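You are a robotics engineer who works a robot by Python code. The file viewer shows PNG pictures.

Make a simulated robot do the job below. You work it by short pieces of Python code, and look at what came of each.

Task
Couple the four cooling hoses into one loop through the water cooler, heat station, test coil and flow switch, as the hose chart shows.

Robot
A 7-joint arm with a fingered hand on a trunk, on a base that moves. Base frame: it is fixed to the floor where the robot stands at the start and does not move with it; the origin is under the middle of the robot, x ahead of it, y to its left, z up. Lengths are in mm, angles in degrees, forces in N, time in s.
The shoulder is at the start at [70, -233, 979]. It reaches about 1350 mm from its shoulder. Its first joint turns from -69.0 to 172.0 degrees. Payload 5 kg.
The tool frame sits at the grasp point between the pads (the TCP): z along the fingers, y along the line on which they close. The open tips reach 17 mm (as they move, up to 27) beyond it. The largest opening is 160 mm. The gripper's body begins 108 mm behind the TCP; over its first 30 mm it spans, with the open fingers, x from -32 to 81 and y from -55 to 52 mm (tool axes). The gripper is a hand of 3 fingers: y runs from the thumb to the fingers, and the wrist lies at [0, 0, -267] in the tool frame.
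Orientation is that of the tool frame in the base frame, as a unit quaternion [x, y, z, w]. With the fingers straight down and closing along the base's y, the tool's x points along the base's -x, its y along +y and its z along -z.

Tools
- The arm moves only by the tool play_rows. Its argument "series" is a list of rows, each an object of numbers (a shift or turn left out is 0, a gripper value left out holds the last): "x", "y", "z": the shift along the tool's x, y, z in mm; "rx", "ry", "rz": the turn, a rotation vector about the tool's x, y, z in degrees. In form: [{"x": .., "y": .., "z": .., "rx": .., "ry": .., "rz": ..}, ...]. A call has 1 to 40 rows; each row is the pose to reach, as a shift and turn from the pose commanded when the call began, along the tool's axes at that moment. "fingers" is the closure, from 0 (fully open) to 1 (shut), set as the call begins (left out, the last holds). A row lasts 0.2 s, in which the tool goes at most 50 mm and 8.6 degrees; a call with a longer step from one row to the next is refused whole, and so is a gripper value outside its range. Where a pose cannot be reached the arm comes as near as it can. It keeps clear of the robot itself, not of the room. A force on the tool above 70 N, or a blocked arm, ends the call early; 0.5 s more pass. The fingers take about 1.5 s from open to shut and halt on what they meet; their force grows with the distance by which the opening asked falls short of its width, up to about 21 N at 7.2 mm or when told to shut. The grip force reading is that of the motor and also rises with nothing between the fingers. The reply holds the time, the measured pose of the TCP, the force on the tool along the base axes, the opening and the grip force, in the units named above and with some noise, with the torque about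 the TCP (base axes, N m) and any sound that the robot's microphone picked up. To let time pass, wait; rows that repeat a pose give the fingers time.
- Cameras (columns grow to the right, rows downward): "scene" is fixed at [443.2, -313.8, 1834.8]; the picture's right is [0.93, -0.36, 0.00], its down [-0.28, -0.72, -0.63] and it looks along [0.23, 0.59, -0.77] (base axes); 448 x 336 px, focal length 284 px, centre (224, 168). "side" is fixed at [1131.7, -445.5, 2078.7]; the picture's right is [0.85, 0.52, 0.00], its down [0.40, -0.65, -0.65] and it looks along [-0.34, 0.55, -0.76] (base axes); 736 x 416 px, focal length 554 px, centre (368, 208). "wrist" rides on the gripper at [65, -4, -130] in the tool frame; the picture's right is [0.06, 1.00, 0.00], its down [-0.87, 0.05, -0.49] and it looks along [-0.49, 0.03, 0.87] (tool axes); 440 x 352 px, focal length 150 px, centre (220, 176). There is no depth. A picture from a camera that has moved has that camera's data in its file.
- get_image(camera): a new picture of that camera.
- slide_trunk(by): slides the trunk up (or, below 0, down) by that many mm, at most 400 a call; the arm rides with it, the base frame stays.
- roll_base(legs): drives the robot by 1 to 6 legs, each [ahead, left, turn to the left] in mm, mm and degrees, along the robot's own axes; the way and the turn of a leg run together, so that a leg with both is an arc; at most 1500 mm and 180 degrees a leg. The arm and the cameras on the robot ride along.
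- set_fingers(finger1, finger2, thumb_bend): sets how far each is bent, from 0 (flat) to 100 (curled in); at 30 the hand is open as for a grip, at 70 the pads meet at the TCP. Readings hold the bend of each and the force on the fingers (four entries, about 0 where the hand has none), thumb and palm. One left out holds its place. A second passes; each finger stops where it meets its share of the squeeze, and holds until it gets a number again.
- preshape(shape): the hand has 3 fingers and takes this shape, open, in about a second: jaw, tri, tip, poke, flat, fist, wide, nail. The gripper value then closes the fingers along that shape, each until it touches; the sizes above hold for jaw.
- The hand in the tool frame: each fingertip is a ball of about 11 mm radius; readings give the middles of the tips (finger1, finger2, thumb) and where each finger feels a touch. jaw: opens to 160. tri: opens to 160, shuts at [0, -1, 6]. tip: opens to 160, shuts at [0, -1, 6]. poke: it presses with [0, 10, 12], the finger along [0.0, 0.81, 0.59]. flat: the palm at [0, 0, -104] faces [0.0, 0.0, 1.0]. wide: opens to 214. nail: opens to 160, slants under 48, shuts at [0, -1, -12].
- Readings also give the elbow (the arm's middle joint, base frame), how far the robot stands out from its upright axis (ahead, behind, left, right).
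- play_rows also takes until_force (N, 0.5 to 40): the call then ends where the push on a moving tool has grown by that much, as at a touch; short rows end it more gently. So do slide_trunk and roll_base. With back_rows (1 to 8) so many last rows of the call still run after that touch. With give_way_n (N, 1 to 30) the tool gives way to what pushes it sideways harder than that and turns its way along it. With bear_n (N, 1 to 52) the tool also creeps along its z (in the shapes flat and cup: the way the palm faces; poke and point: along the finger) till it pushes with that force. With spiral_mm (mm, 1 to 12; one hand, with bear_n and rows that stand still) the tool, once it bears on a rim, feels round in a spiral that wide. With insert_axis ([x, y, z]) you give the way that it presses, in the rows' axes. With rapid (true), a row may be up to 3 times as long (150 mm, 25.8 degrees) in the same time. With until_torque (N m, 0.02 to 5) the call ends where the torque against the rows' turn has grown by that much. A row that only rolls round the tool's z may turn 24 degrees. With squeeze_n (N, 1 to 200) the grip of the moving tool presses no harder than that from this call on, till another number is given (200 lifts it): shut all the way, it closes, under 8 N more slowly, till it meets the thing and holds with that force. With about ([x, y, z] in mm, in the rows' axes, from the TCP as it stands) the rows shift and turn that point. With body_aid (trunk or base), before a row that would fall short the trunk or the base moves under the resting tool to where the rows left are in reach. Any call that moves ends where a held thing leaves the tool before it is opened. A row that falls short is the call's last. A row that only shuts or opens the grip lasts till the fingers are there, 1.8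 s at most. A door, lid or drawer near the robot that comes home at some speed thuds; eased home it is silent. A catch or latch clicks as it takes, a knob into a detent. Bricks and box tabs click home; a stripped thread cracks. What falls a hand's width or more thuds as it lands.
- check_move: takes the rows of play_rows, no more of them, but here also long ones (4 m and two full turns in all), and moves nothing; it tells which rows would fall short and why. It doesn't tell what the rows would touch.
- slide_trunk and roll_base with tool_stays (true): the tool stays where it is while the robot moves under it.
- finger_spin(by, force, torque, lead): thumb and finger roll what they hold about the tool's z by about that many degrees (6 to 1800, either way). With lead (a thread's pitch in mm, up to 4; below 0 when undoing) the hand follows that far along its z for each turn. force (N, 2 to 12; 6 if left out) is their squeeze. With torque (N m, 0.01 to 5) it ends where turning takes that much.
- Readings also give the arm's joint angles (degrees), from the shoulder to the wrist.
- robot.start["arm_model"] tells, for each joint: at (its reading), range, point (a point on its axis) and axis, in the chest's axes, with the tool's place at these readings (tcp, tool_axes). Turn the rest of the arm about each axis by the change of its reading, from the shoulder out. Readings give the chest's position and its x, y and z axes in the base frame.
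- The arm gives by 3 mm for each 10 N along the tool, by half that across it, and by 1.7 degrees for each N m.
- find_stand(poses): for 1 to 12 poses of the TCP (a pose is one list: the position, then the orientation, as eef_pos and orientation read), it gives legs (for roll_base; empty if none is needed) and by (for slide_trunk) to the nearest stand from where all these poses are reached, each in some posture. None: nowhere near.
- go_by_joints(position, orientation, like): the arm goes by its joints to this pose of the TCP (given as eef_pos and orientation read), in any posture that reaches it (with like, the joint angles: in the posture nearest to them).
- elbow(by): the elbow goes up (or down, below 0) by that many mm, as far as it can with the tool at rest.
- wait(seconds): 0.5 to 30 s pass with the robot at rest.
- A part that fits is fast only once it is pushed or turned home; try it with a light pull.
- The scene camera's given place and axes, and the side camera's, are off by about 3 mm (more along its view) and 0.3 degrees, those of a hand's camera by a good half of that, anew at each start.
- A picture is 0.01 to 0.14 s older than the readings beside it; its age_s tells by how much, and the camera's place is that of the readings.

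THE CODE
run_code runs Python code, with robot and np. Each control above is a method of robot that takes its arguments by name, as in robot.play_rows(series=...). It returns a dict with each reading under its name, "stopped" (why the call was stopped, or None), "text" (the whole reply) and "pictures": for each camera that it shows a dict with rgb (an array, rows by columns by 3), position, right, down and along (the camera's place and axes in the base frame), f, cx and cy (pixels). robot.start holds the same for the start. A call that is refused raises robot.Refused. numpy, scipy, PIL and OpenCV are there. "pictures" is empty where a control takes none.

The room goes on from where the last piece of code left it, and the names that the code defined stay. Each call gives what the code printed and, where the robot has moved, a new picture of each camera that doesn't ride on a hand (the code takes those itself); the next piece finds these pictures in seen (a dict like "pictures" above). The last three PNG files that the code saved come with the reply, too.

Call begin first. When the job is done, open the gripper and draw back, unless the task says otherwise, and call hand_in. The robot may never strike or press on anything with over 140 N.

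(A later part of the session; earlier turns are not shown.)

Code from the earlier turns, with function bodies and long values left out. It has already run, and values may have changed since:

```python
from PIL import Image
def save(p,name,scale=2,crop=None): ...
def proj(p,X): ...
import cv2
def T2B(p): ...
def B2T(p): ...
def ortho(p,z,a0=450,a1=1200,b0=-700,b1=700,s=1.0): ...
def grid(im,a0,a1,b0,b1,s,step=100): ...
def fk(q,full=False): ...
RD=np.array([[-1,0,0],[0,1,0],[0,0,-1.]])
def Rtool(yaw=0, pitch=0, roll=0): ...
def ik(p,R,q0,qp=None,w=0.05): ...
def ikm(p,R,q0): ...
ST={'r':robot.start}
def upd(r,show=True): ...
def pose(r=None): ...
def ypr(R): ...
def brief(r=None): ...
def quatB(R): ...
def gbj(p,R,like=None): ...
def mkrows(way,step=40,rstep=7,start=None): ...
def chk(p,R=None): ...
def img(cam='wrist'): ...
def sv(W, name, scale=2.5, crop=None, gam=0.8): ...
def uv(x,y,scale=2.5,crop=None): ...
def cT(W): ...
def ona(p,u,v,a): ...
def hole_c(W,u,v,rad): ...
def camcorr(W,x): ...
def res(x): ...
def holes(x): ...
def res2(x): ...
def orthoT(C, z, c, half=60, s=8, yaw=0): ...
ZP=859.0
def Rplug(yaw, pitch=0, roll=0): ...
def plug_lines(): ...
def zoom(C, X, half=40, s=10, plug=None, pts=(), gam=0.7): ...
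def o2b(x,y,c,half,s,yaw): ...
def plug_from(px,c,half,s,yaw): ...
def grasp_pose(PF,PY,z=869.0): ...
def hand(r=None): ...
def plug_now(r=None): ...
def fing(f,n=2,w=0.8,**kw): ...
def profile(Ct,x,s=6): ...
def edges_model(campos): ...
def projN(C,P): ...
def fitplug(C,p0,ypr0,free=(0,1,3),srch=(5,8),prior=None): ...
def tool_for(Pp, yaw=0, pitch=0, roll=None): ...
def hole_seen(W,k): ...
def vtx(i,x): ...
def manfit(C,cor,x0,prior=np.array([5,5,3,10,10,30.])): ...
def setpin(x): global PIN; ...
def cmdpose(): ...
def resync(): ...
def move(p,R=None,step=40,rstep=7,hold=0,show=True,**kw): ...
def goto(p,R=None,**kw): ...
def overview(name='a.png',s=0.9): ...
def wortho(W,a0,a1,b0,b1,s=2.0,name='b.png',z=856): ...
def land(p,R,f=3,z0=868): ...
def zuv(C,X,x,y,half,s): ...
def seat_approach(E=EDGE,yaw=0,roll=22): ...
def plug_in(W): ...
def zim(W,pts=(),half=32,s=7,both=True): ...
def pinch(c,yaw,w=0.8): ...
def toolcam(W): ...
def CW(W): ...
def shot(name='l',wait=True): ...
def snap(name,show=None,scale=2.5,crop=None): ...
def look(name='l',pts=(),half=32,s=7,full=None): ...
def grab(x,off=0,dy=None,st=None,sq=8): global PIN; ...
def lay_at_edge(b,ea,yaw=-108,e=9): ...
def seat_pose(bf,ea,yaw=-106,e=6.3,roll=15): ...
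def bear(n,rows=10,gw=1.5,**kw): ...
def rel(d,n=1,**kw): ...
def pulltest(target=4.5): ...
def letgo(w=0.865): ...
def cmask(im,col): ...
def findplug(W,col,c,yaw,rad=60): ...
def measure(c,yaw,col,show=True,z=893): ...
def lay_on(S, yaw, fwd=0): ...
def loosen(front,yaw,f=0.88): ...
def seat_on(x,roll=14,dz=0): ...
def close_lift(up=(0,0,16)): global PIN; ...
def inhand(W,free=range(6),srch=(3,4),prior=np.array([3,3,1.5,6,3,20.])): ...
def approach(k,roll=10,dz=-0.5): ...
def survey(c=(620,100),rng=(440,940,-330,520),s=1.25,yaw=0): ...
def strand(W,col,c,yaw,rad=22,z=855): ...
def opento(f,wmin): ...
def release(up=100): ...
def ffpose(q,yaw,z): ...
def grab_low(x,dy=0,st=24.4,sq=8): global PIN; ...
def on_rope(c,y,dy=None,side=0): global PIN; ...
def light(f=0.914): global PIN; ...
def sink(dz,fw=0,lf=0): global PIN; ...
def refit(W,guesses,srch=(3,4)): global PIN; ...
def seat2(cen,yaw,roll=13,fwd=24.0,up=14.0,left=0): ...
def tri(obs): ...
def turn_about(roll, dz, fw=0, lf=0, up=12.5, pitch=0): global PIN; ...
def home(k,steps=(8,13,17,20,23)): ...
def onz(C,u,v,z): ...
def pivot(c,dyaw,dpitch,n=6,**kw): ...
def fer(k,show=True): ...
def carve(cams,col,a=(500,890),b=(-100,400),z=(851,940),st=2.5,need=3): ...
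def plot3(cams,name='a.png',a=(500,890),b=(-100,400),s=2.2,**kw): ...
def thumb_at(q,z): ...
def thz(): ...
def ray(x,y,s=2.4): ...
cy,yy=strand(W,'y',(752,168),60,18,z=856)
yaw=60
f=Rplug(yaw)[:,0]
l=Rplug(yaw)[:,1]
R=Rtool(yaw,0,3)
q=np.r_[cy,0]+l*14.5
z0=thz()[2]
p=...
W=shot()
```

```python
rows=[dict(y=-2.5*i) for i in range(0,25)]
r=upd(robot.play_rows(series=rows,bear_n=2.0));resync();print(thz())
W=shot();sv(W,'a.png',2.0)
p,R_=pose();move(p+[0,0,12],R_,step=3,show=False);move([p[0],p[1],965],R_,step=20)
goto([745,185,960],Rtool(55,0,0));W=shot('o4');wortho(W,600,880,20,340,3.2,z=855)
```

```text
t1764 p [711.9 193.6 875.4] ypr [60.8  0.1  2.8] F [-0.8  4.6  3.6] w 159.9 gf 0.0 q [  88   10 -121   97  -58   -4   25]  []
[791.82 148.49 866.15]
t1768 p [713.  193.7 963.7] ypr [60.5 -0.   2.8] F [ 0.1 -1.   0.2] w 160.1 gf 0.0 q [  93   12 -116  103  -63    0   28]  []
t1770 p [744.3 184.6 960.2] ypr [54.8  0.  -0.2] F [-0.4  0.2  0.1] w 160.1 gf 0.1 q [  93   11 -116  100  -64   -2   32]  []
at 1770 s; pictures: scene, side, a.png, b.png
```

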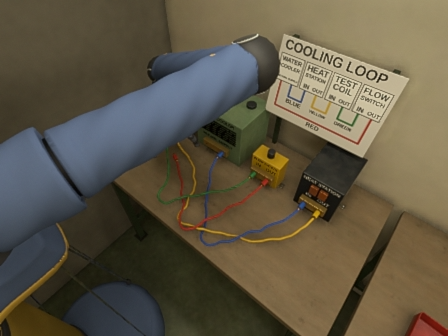

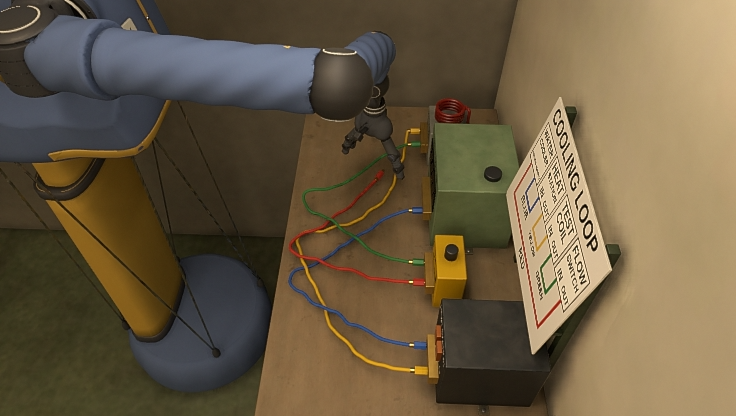

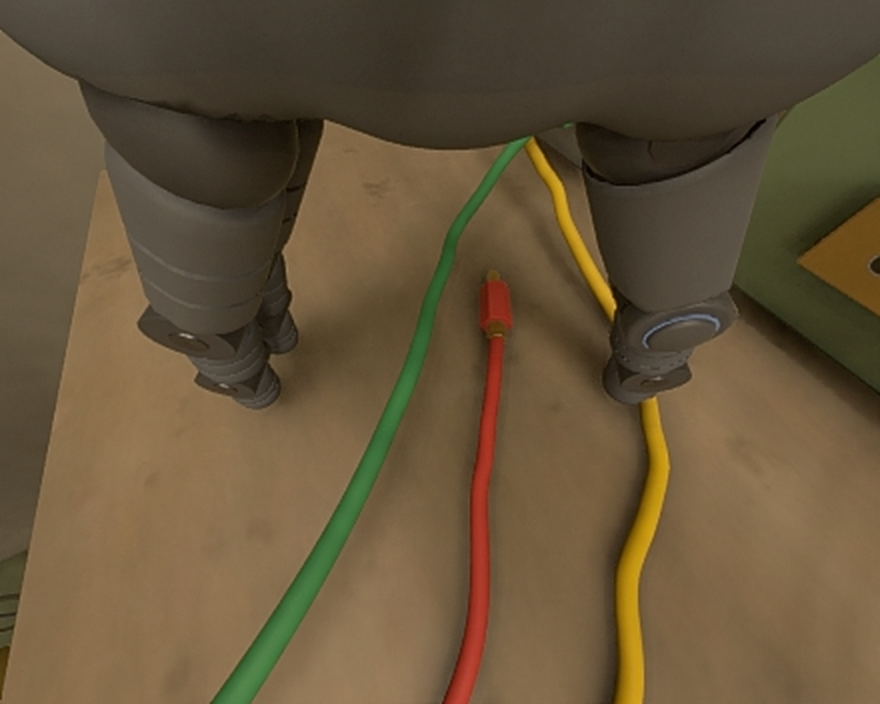

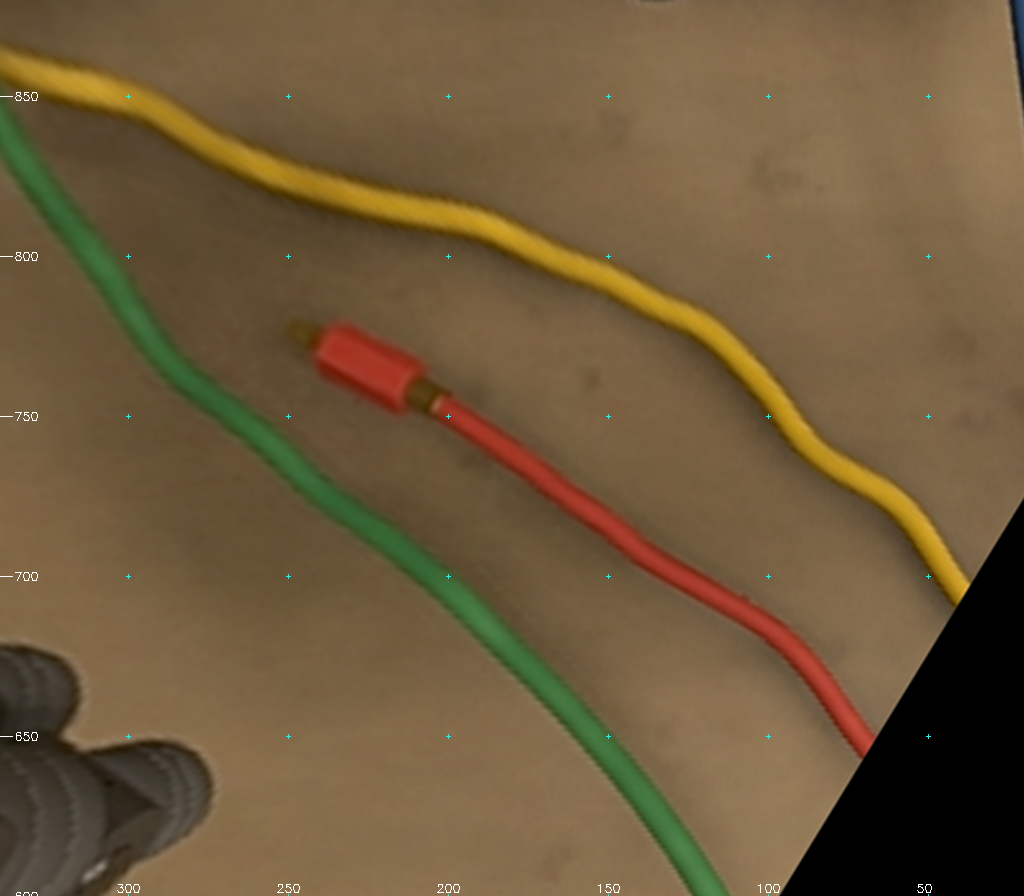

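```python
x0,sc=fitplug(CW(W),np.array([771,237,ZP]),[65,0,0],srch=(4,12));print(x0,sc)
yaw=x0[3]+2;f=Rplug(x0[3])[:,0];l=Rplug(yaw)[:,1];R=Rtool(yaw,0,0.5);tgt=x0[:3]-f*23.5+l*2.5
fing(0.83,w=1.0);brief()
goto([*(tgt-l*26)[:2],925],R,step=15,until_force=3)
r=goto([*(tgt-l*26)[:2],874],R,step=5,until_force=3)
if not r['stopped']:
    goto([*tgt[:2],873],R,step=4,until_force=3)
    W=shot();hand();sv(W,'a.png',2.0)
    x,sc=fitplug(CW(W),x0[:3],x0[3:],free=(0,1,3,5),srch=(4,8));print(x,sc)
    Image.fromarray(zoom(CW(W),x[:3]-f*14,40,5,(x[:3],Rplug(*x[3:])))).save('b.png')
```

```text
[767.79 234.86 859.    62.06   0.     0.  ] 6.809027058808817
t1774 p [744.4 184.7 960.2] ypr [54.8  0.  -0.2] F [-0.1  0.4 -0.7] w 28.7 gf 0.0 q [  93   11 -116  100  -64   -2   32]  []
t1776 p [777.7 204.8 925.6] ypr [63.9 -0.1  0.7] F [ 0.  -0.8 -0.3] w 28.7 gf 0.1 q [  91    8 -118   92  -62    0   19]  []
t1779 p [779.  204.5 874. ] ypr [63.8 -0.1  0.7] F [1.  0.9 0.5] w 28.6 gf 0.0 q [  88    7 -122   88  -58   -1   17]  []
t1781 p [752.8 215.2 872.8] ypr [64.2 -0.2  0.4] F [ 0.6  0.6 -0.5] w 28.6 gf 0.1 q [  88    6 -121   91  -59   -3   20]  []
  tips [[15.4, 23.8, -11.9], [-14.9, 23.6, -11.9], [0.0, -25.5, -13.6]] ff [0.1, 0.0, 0.1, 0.0, 0.0, 0.0] touch None bend [68.0, 69.0, 54.0]
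[767.92 234.97 859.    62.46   0.    -3.56] 5.406188485493875
at 1782 s; pictures: scene, side, a.png, b.png
```

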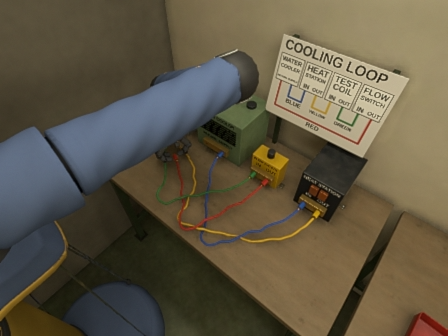

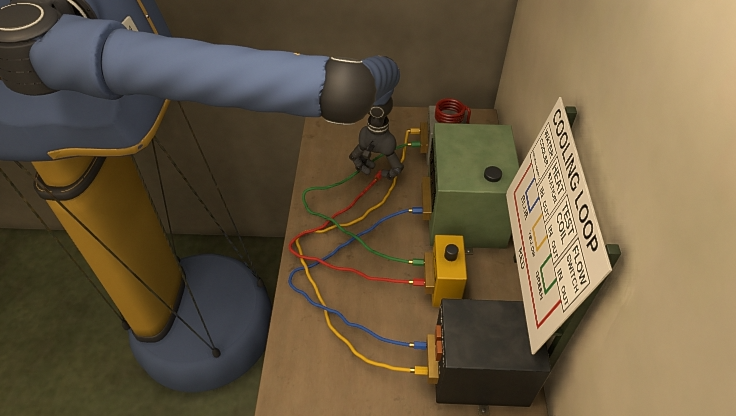

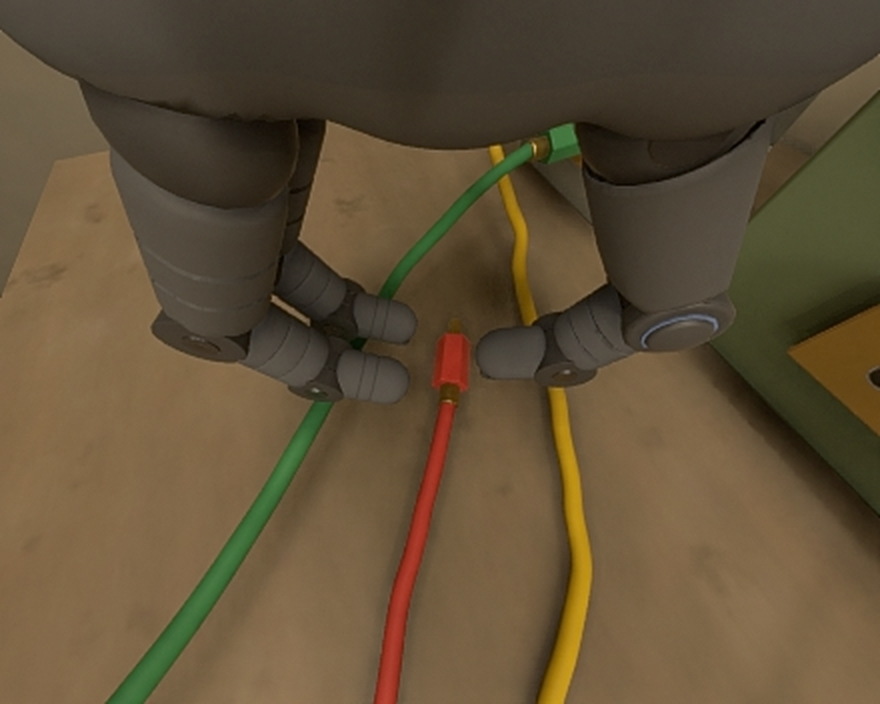

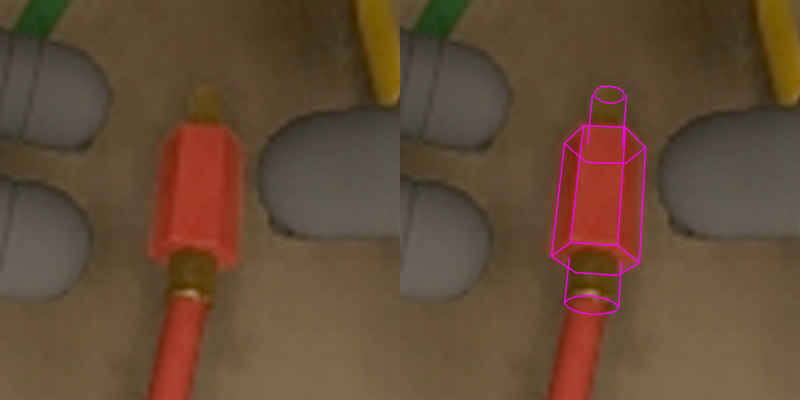

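```python
ok=grab(x,off=0.5,dy=2,st=23.5);print(ok)
W=shot();sv(W,'b.png',2.0)
```

```text
t1782 p [754.1 214.6 871.5] ypr [64.4 -0.2  0.4] F [ 0.1  0.5 -0.1] w 28.6 gf 0.0 q [  88    6 -121   91  -59   -3   19]  []
t1786 p [754.7 214.6 853.6] ypr [64.2 -0.1  0.5] F [ 0.9 -1.7  2.3] w 27.2 gf 0.0 q [  86    6 -122   89  -58   -3   18] STOP:stopped in row 16: the force on the tool changed by as much as was asked; the commanded pose now lies on the row's line, as far along as the tool got []
  tips [[15.4, 23.8, -11.9], [-14.9, 23.6, -11.9], [0.0, -25.5, -13.6]] ff [0.0, 0.0, 0.0, 0.0, 0.1, 0.0] touch None bend [68.0, 68.0, 54.0]
landed high
False
at 1786 s; pictures: scene, side, b.png
```

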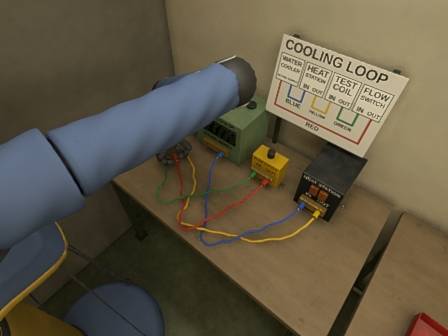

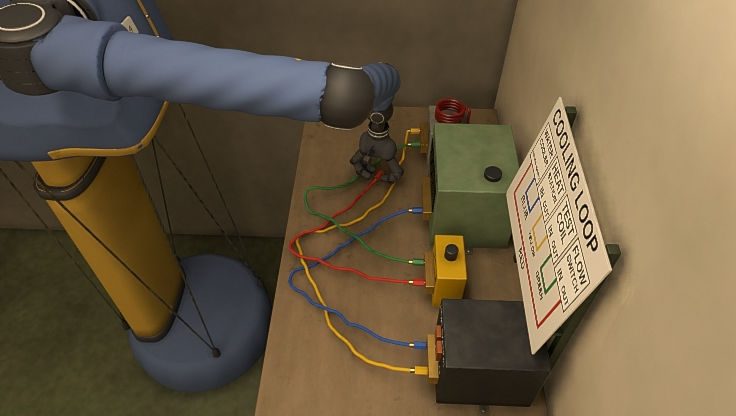

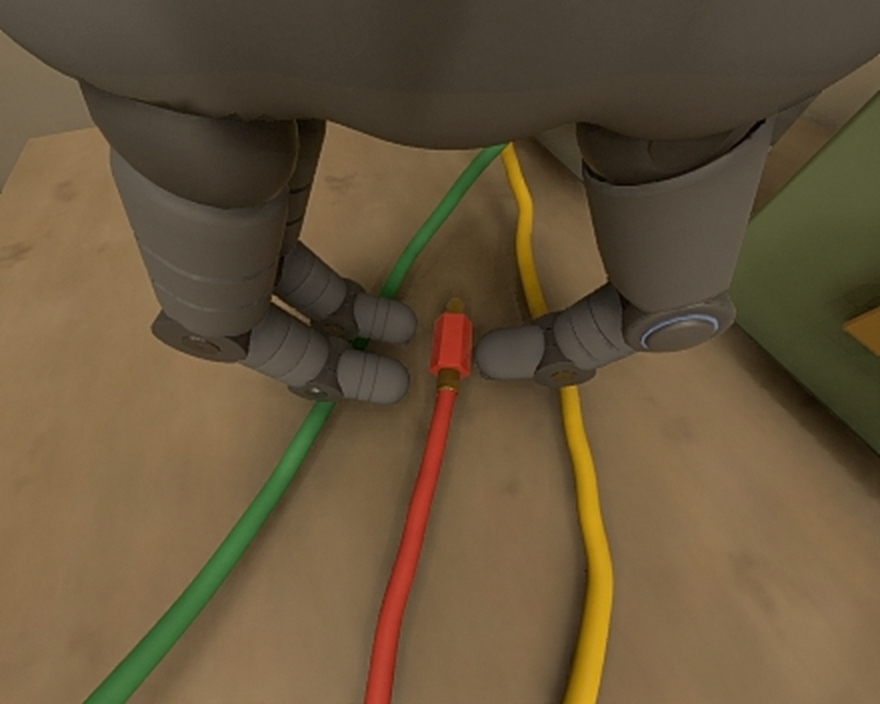

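```python
resync();p,R=pose();move([p[0],p[1],874],R,step=5,show=False);move([*(p-l*20)[:2],885],R,step=8,show=False);move([*(p-l*20)[:2],920],R,step=12,show=False)
W=shot();cr,yr=strand(W,'r',(719,165),54,18)
l2=Rplug(yr)[:,1];R2=Rtool(yr+2,0,0.5);t2=np.r_[cr,0]+l2*3
goto([*(t2-l2*32)[:2],915],R2,step=15)
goto([*(t2-l2*32)[:2],862],R2,step=5,until_force=3)
goto([*t2[:2],861],R2,step=4,until_force=3)
r=move([*t2[:2],843],R2,step=1.5,until_force=3);hand()
W=shot();sv(W,'a.png',2.2)
```

```text
strand [722.31 162.66] yaw 54.3 width 7.6 n 1061
t1792 p [747.2 147.2 913. ] ypr [56.4  0.3  0.7] F [0.2 0.4 0.4] w 27.8 gf 0.0 q [  89   15 -118   99  -61   -5   26]  []
t1795 p [747.  145.6 863.1] ypr [56.4  0.1  0.7] F [-0.5  0.1  0.6] w 27.8 gf 0.0 q [  87   14 -121   96  -58   -6   24]  []
t1797 p [720.7 164.6 861.7] ypr [56.4  0.1  0.7] F [ 1.   0.9 -0.2] w 26.9 gf 0.0 q [  86   12 -121   97  -58   -8   27]  []
t1800 p [720.1 164.8 848. ] ypr [56.4  0.1  0.7] F [-0.1 -0.3  2.3] w 27.3 gf 0.1 q [  85   12 -121   96  -58   -8   26] STOP:stopped in row 12: the force on the tool changed by as much as was asked; the commanded pose now lies on the row's line, as far along as the tool got []
  tips [[15.4, 23.8, -11.9], [-15.4, 23.8, -12.4], [0.0, -25.5, -13.6]] ff [0.1, 0.0, 0.0, 0.0, 1.6, 0.0] touch [None, None, [0.8, -25.1, -0.9]] bend [68.0, 69.0, 54.0]
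at 1801 s; pictures: scene, side, a.png
```

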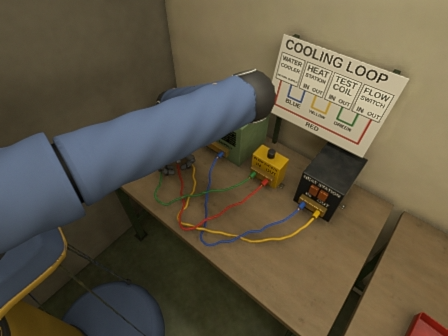

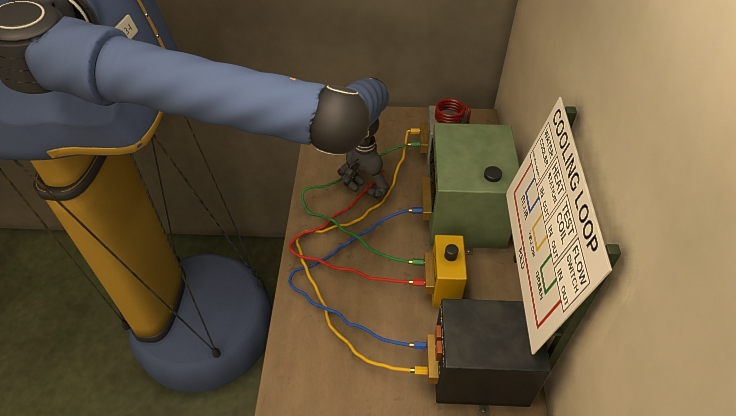

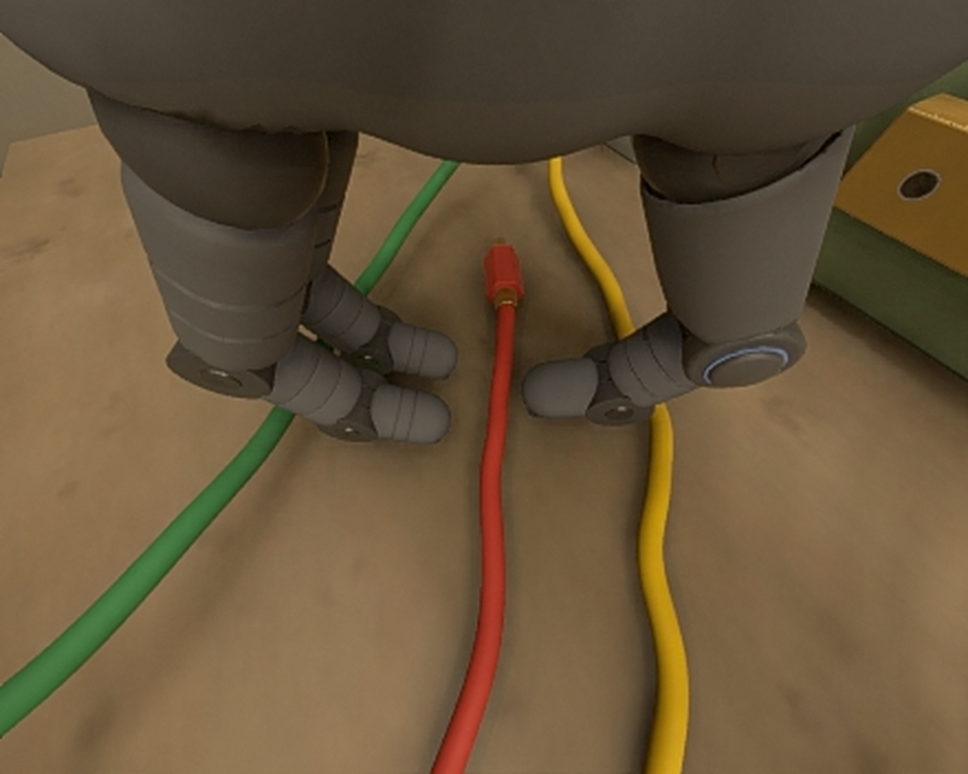

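```python
x1,sc=fitplug(CW(W),x[:3],[x[3],0,0],free=(0,1,3,5),srch=(3,4));print(x1,sc)
x=(x+x1)/2;f=Rplug(x[3])[:,0];R=Rtool(x[3]+2,0,0.5);tgt=x[:3]-f*23.5+R[:,1]*1.0
resync();p,R_=pose();move([p[0],p[1],850.5],R_,show=False)
goto([*(tgt-f*28)[:2],850.5],R,step=4,rstep=2,until_force=3)
r=goto([*tgt[:2],850.5],R,step=3,until_force=3)
W=shot();hand();sv(W,'a.png',2.2)
x2,sc=fitplug(CW(W),x[:3],[x[3],0,0],free=(0,1,3,5),srch=(4,8));print(x2,sc)
```

```text
[767.3  233.5  859.    62.41   0.     0.6 ] 4.9487706650861
t1804 p [742.4 188.8 849.9] ypr [64.5 -0.5  0.2] F [-0.3 -0.6  0.5] w 27.0 gf 0.1 q [  85    8 -122   92  -58   -5   18]  []
t1806 p [756.1 213.4 850.4] ypr [64.6 -0.1  0.5] F [-0.7 -1.2  1. ] w 27.2 gf 0.0 q [  85    6 -121   88  -58   -4   18]  []
  tips [[15.4, 23.8, -11.9], [-15.1, 24.1, -11.9], [-0.1, -26.1, -13.0]] ff [0.0, 0.0, 0.1, 0.1, 0.1, 0.0] touch None bend [68.0, 68.0, 53.0]
[768.3  235.32 859.    62.16   0.    -2.07] 6.100372492953776
at 1806 s; pictures: scene, side, a.png
```

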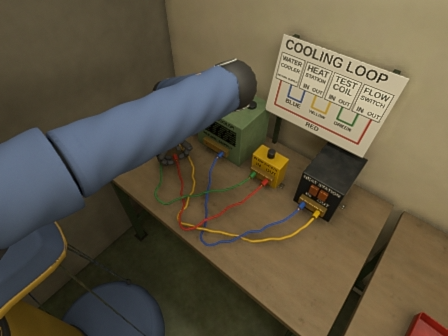

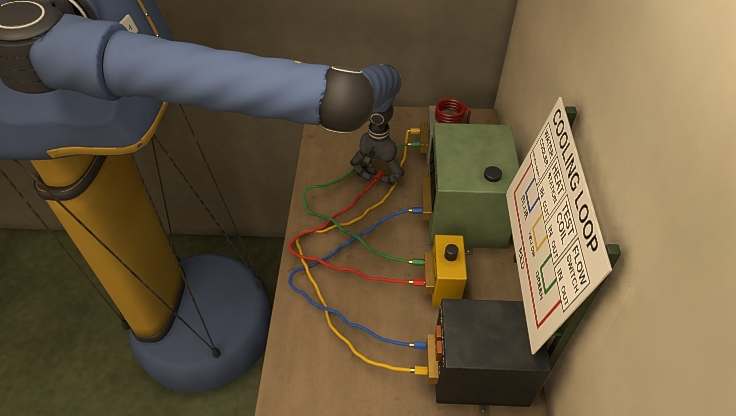

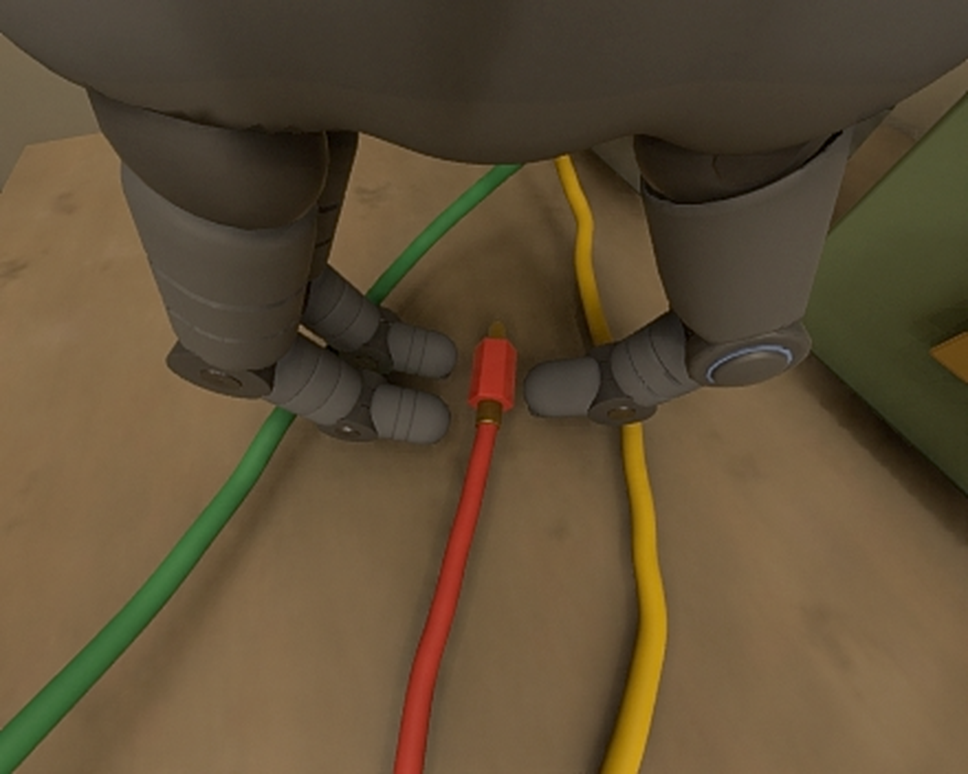

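```python
t3=tgt+f*1.5+R[:,1]*1.0
r=move([*t3[:2],850.3],R,show=False)
r=move([*t3[:2],844],R,step=1.2,until_force=3);hand()
if pose()[0][2]<850.5:
    r=upd(robot.play_rows(series=[{}]*6,fingers=1.0,squeeze_n=5,bear_n=3));resync();hand()
    p,R=pose();r=move(p+[0,0,16],R,step=4,squeeze_n=8)
    PIN=(RD@np.array([23.5,-3.5,10.]),RD@Rplug(-2,-1,0))
    W=shot();hand();PIN=inhand(W);Image.fromarray(zim(W,half=30,s=6)).save('a.png');sv(W,'b.png',2.0)
```

```text
t1808 p [756.6 215.4 849.4] ypr [64.6 -0.3  0.3] F [0.7 0.5 1.7] w 27.5 gf 0.1 q [  85    6 -121   88  -58   -4   17] STOP:stopped in row 3: the force on the tool changed by as much as was asked; the commanded pose now lies on the row's line, as far along as the tool got []
  tips [[15.4, 23.8, -11.9], [-14.8, 24.9, -11.9], [-0.5, -25.7, -13.7]] ff [0.0, 0.0, 0.1, 0.1, 0.1, 0.0] touch None bend [68.0, 69.0, 54.0]
t1811 p [755.7 215.3 847.9] ypr [64.5 -0.2  0.4] F [-0.8 -0.9  1.9] w 13.0 gf 5.2 q [  85    6 -121   88  -58   -4   17]  []
  tips [[14.9, 15.5, -12.4], [-14.5, 16.2, -11.6], [-0.2, -20.5, -14.4]] ff [2.0, 3.4, 0.0, 0.0, 4.5, 0.1] touch [[16.4, 6.8, -10.3], [-15.2, 9.8, -8.1], [-1.1, -11.5, -9.0]] bend [73.0, 72.0, 57.0]
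t1812 p [754.9 214.8 861.9] ypr [64.5 -0.2  0.3] F [ 0.3 -0.1 -0.3] w 10.9 gf 7.5 q [  86    6 -120   90  -59   -4   18]  []
  tips [[14.9, 15.5, -12.4], [-14.8, 15.0, -11.7], [-0.3, -19.2, -12.4]] ff [2.6, 3.8, 0.1, 0.0, 6.2, 0.1] touch [[16.2, 5.9, -9.8], [-13.9, 7.3, -9.5], [-0.4, -11.0, -8.6]] bend [73.0, 73.0, 57.0]
  in hand (fwd,left,up,yaw,pitch,roll) [23.32 -2.23 10.38 -6.02  1.06  1.04] score 6.6
at 1814 s; pictures: scene, side, a.png, b.png
```

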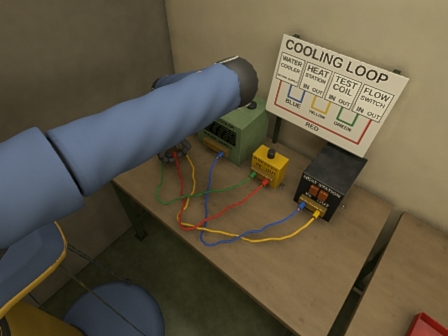

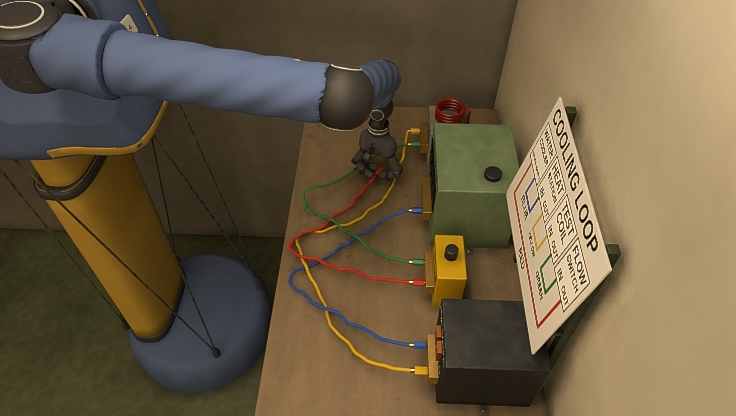

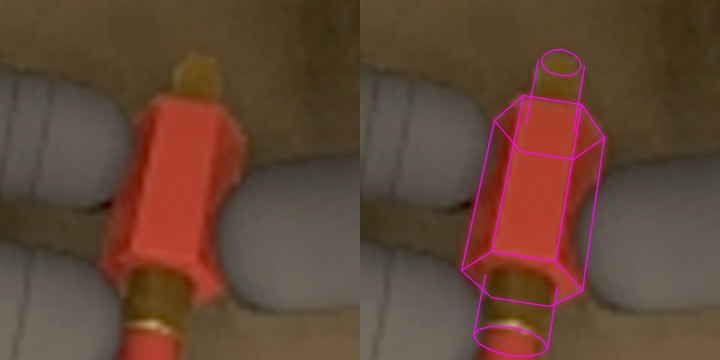

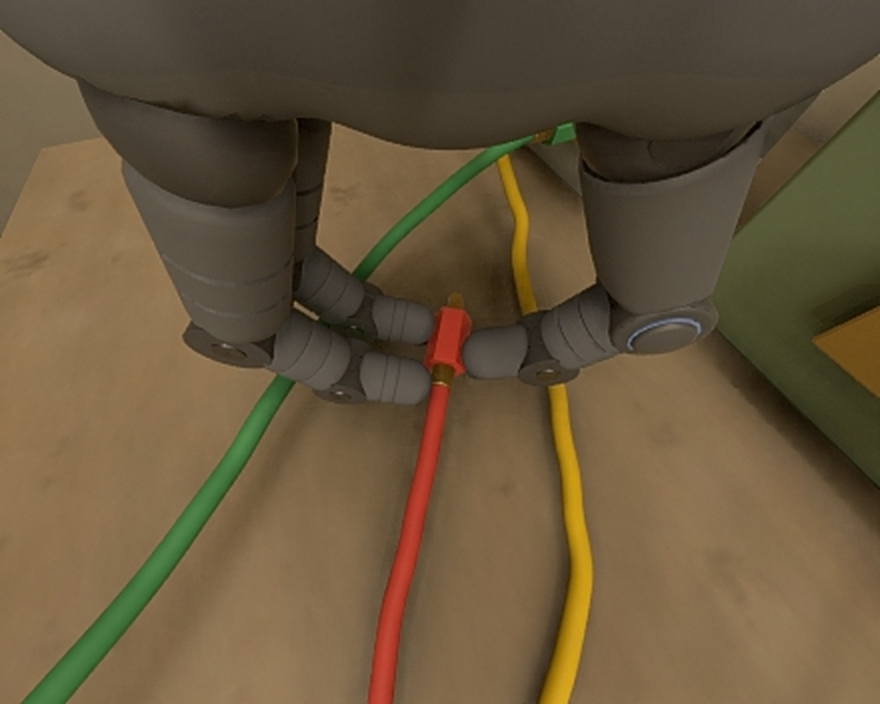

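```python
cy,yy=strand(W,'y',(790,148),64,24,z=855)
cen=PIN[0]-14*PIN[1][:,0]
R=Rtool(yy+5,0,0.5);p=np.array([cy[0],cy[1],869.])-R@cen;print(p)
p0,R0=pose();move([p0[0],p0[1],874],R0,step=4,show=False)
goto([p[0],p[1],876],R,step=5,rstep=2,until_force=3)
W=shot();hand();PIN=inhand(W);sv(W,'a.png',2.2);wortho(W,720,880,60,240,5,z=855)
pl=plug_now();print('plug centre',pl[0]-14*pl[1][:,0],'heading',np.degrees(np.arctan2(pl[1][1,0],pl[1][0,0])))
```

```text
strand [786.67 149.69] yaw 64.5 width 8.5 n 1591
[782.58 141.18 858.89]
t1823 p [781.5 143.  875.7] ypr [69.3  0.2  0.8] F [-0.4  0.8  0.2] w 10.5 gf 7.9 q [  89   13 -122   92  -57   -2    9]  []
  tips [[14.9, 15.5, -12.4], [-14.8, 15.0, -11.7], [-0.3, -19.2, -12.4]] ff [2.8, 3.6, 0.0, 0.0, 6.2, 0.0] touch [[16.2, 6.1, -10.1], [-14.2, 7.6, -8.5], [-1.3, -11.4, -9.0]] bend [73.0, 73.0, 57.0]
  in hand (fwd,left,up,yaw,pitch,roll) [24.18 -2.16  9.17 -6.23  1.33  3.36] score 6.6
plug centre [785.91 152.2  884.57] heading 63.02779643313231
at 1823 s; pictures: scene, side, a.png, b.png
```

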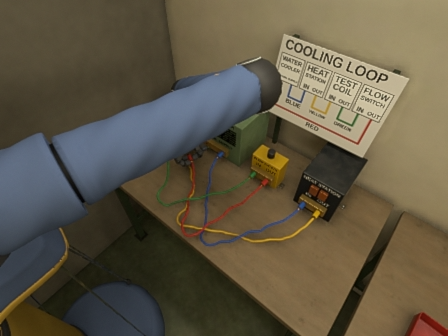

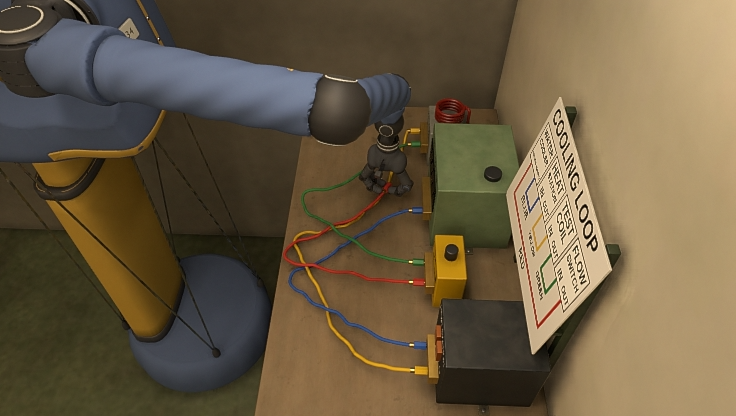

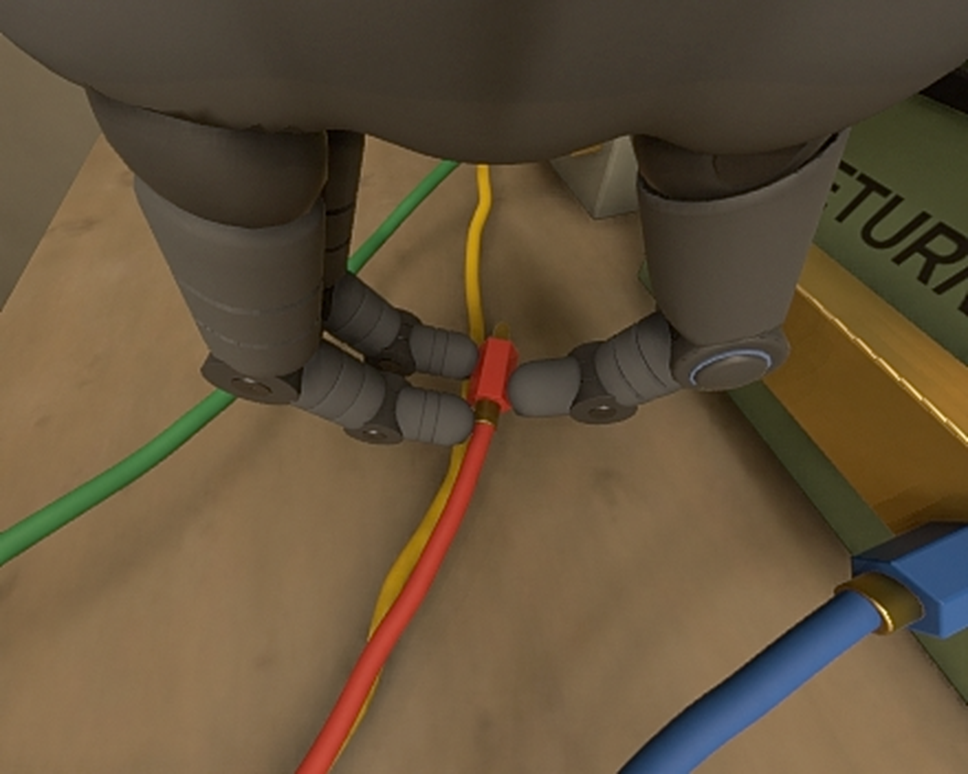

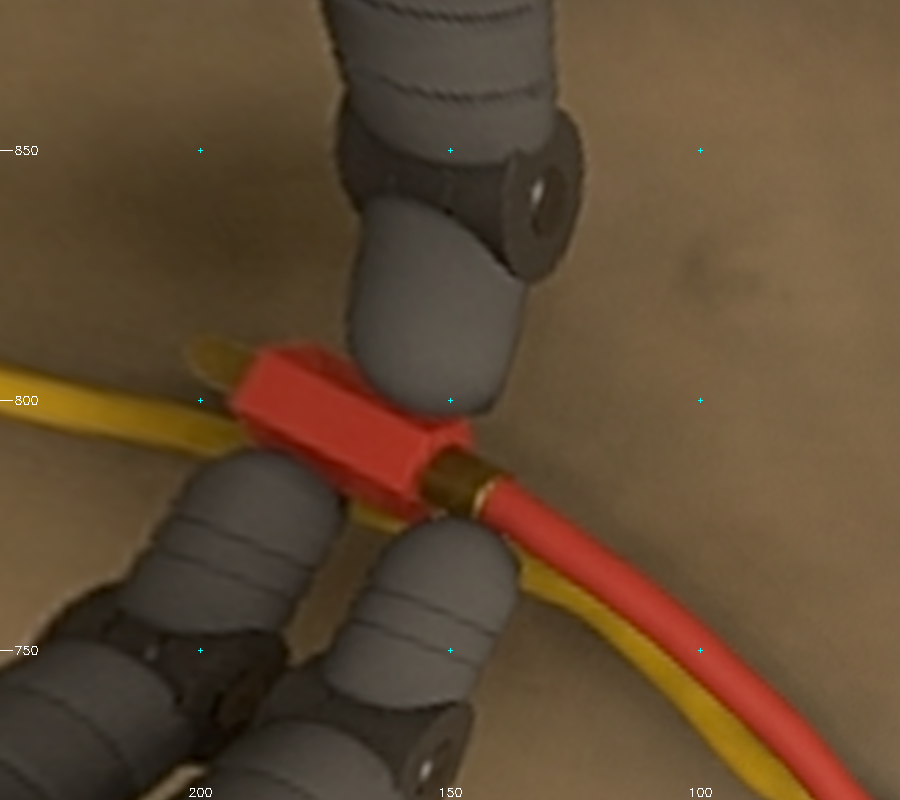

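```python
cen=PIN[0]-14*PIN[1][:,0]
R=Rtool(67+6,0,0.5);p=np.array([774,156,869.])-R@cen;print(p)
goto([p[0],p[1],875],R,step=3,rstep=2,until_force=3)
goto([p[0],p[1],864],R,step=3,until_force=2)
W=shot();hand();PIN=inhand(W);wortho(W,720,840,90,230,7,z=855)
pl=plug_now();c=pl[0]-14*pl[1][:,0];print('plug centre',c,'heading',np.degrees(np.arctan2(pl[1][1,0],pl[1][0,0])))
im=np.array(Image.open('b.png'))
for s_ in (-45,45):
    q=c+pl[1][:,0]*s_;cv2.drawMarker(im,(int((230-q[1])*7),int((840-q[0])*7)),(255,0,255),0,14,2)
for s_ in (-14,14):
    q=c+pl[1][:,0]*s_;cv2.drawMarker(im,(int((230-q[1])*7),int((840-q[0])*7)),(255,255,255),0,14,1)
Image.fromarray(im).save('b.png')
```

```text
[770.31 146.39 860.16]
t1825 p [771.5 144.7 875.6] ypr [73.2  0.2  0.7] F [ 0.6 -0.1 -1. ] w 10.5 gf 8.0 q [  89   12 -123   94  -57   -2    7]  []
t1827 p [771.  145.8 864.5] ypr [73.  -0.   0.4] F [-0.5 -0.2 -0.3] w 10.5 gf 7.6 q [  88   12 -123   93  -57   -3    6]  []
  tips [[14.9, 15.5, -12.4], [-14.8, 15.0, -11.7], [-0.3, -19.2, -12.4]] ff [2.9, 3.6, 0.0, 0.1, 6.1, 0.0] touch [[16.5, 5.5, -10.0], [-14.1, 7.0, -8.6], [-1.1, -11.1, -8.2]] bend [73.0, 73.0, 57.0]
  in hand (fwd,left,up,yaw,pitch,roll) [23.98 -2.38  9.5  -6.58  1.36  3.03] score 6.5
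plug centre [774.76 155.29 873.66] heading 66.42434723082663
at 1827 s; pictures: scene, side, b.png
```

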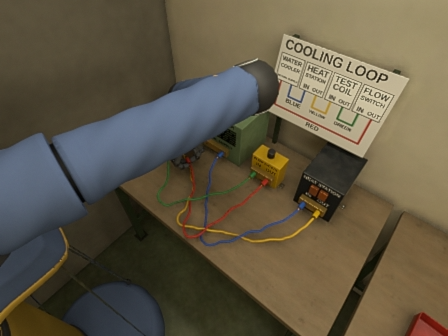

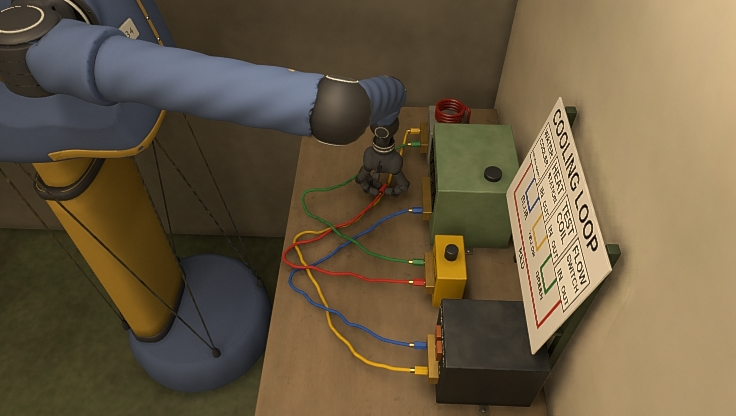

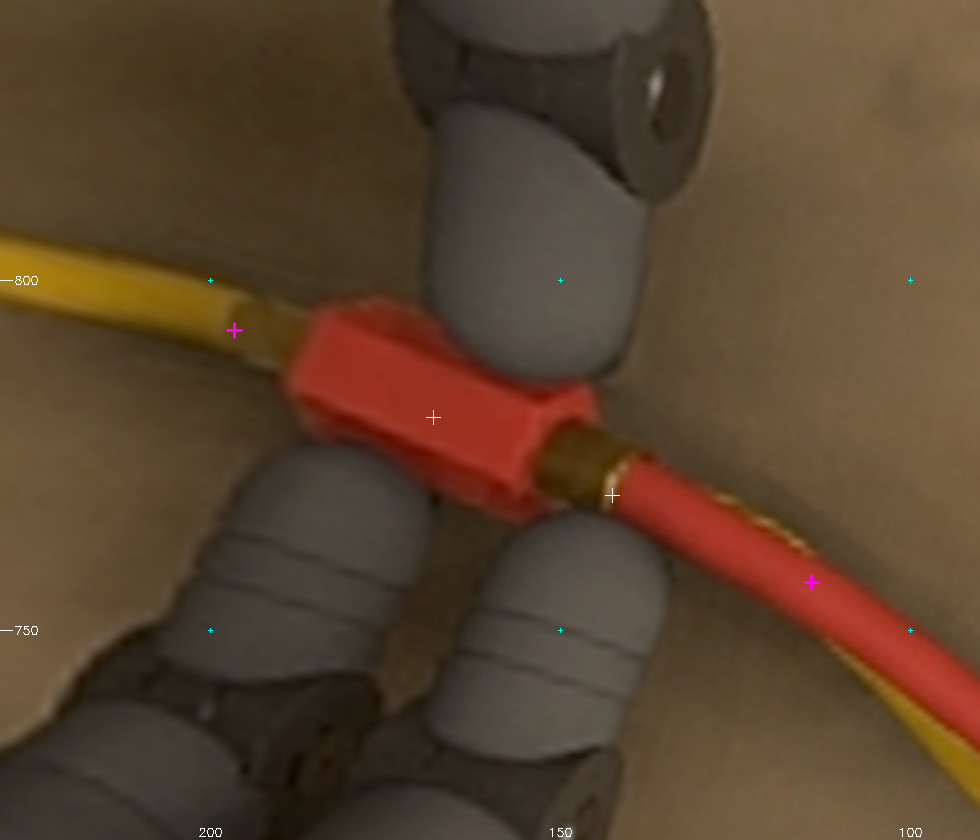

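```python
p2=p+[2.0,-0.6,0]
goto([p2[0],p2[1],863],R,step=1)
r=move([p2[0],p2[1],859.8],R,step=0.8,until_force=1.5)
r=upd(robot.wait(seconds=0.5));print(B2T(r['mean force']))
W=shot(wait=False);hand();PIN=inhand(W);A=zim(W,half=30,s=6)
W=light(0.898);Image.fromarray(np.vstack([A,zim(W,half=30,s=6)])).save('a.png')
pl=plug_now();print('plug centre',pl[0]-14*pl[1][:,0])
```

```text
t1828 p [771.9 145.9 863.1] ypr [73.  -0.   0.4] F [ 0.2 -0.7  0.7] w 10.4 gf 7.5 q [  88   12 -123   92  -57   -3    6]  []
t1829 p [772.7 146.3 859.2] ypr [73.  -0.   0.4] F [-1.  -0.  -0.2] w 10.4 gf 7.9 q [  88   12 -123   92  -57   -3    6]  []
t1830 p [772.8 146.3 859.4] ypr [73.  -0.   0.4] F [-1.4  0.3 -0.2] w 10.4 gf 7.6 q [  88   12 -123   92  -57   -3    6]  []
[ 0.05 -0.42 -0.36]
  tips [[14.9, 15.5, -12.4], [-14.8, 15.0, -11.7], [-0.3, -19.2, -12.4]] ff [3.0, 3.7, 0.0, 0.0, 6.0, 0.1] touch [[16.5, 5.9, -10.8], [-13.7, 8.1, -9.3], [-1.2, -10.8, -9.3]] bend [73.0, 73.0, 57.0]
  in hand (fwd,left,up,yaw,pitch,roll) [23.96 -2.54  9.39 -7.13 -0.29  3.73] score 6.8
t1831 p [772.9 146.4 859.5] ypr [73.3  0.   0.3] F [-0.7 -0.8  0.3] w 16.6 gf 0.0 q [  88   12 -123   92  -57   -3    6]  []
  tips [[15.5, 18.6, -11.5], [-15.8, 19.0, -12.1], [0.0, -21.5, -12.3]] ff [0.0, 0.0, 0.0, 0.1, 0.1, 0.1] touch None bend [71.0, 71.0, 57.0]
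  in hand (fwd,left,up,yaw,pitch,roll) [ 23.74  -4.9    8.65 -15.02  -2.04   3.69] score 7.3
plug centre [777.07 155.76 868.55]
at 1832 s; pictures: scene, side, a.png
```

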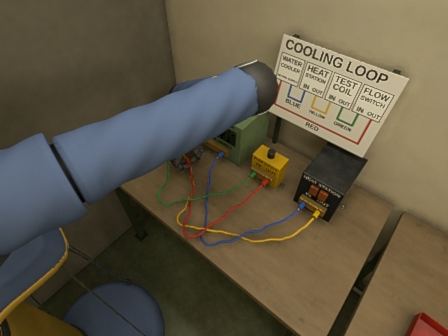

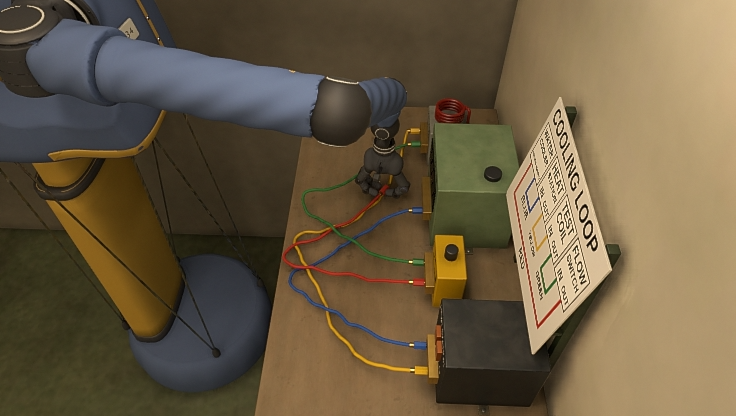

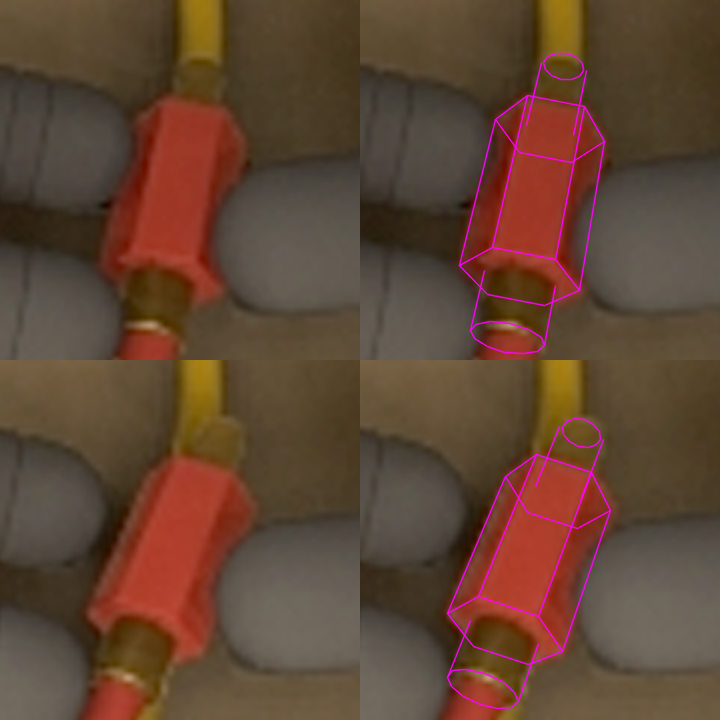

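```python
pl=plug_now();cen=pl[0]-14*pl[1][:,0];cen[2]=868.4
resync();r=seat2(cen,68,roll=-10,fwd=25.0,up=13.6,left=-1.5)
p,R=pose();PIN=(R.T@(pl[0]-p),R.T@pl[1])
W=shot();brief();PIN=inhand(W,srch=(3,8));pl=plug_now();print('plug centre',pl[0]-14*pl[1][:,0])
Image.fromarray(zim(W,half=30,s=6)).save('a.png')
```

```text
t1833 p [772.6 144.9 853.6] ypr [67.8 -0.  -9.7] F [-0.8  1.2 -0.2] w 16.5 gf 0.1 q [  88   10 -124   96  -59  -15   17]  []
  tips [[14.7, 17.6, -11.9], [-15.8, 19.0, -12.1], [0.5, -20.2, -12.5]] ff [0.1, 0.1, 0.0, 0.0, 0.1, 0.0] touch None bend [71.0, 71.0, 57.0]
t1834 p [772.7 144.6 853.6] ypr [67.8 -0.1 -9.8] F [-0.   0.1 -0.4] w 16.5 gf 0.1 q [  88   10 -124   96  -59  -15   17]  []
  in hand (fwd,left,up,yaw,pitch,roll) [ 25.02  -3.6   13.72 -11.64  -3.75  12.44] score 7.5
plug centre [775.4  155.79 868.13]
at 1834 s; pictures: scene, side, a.png
```

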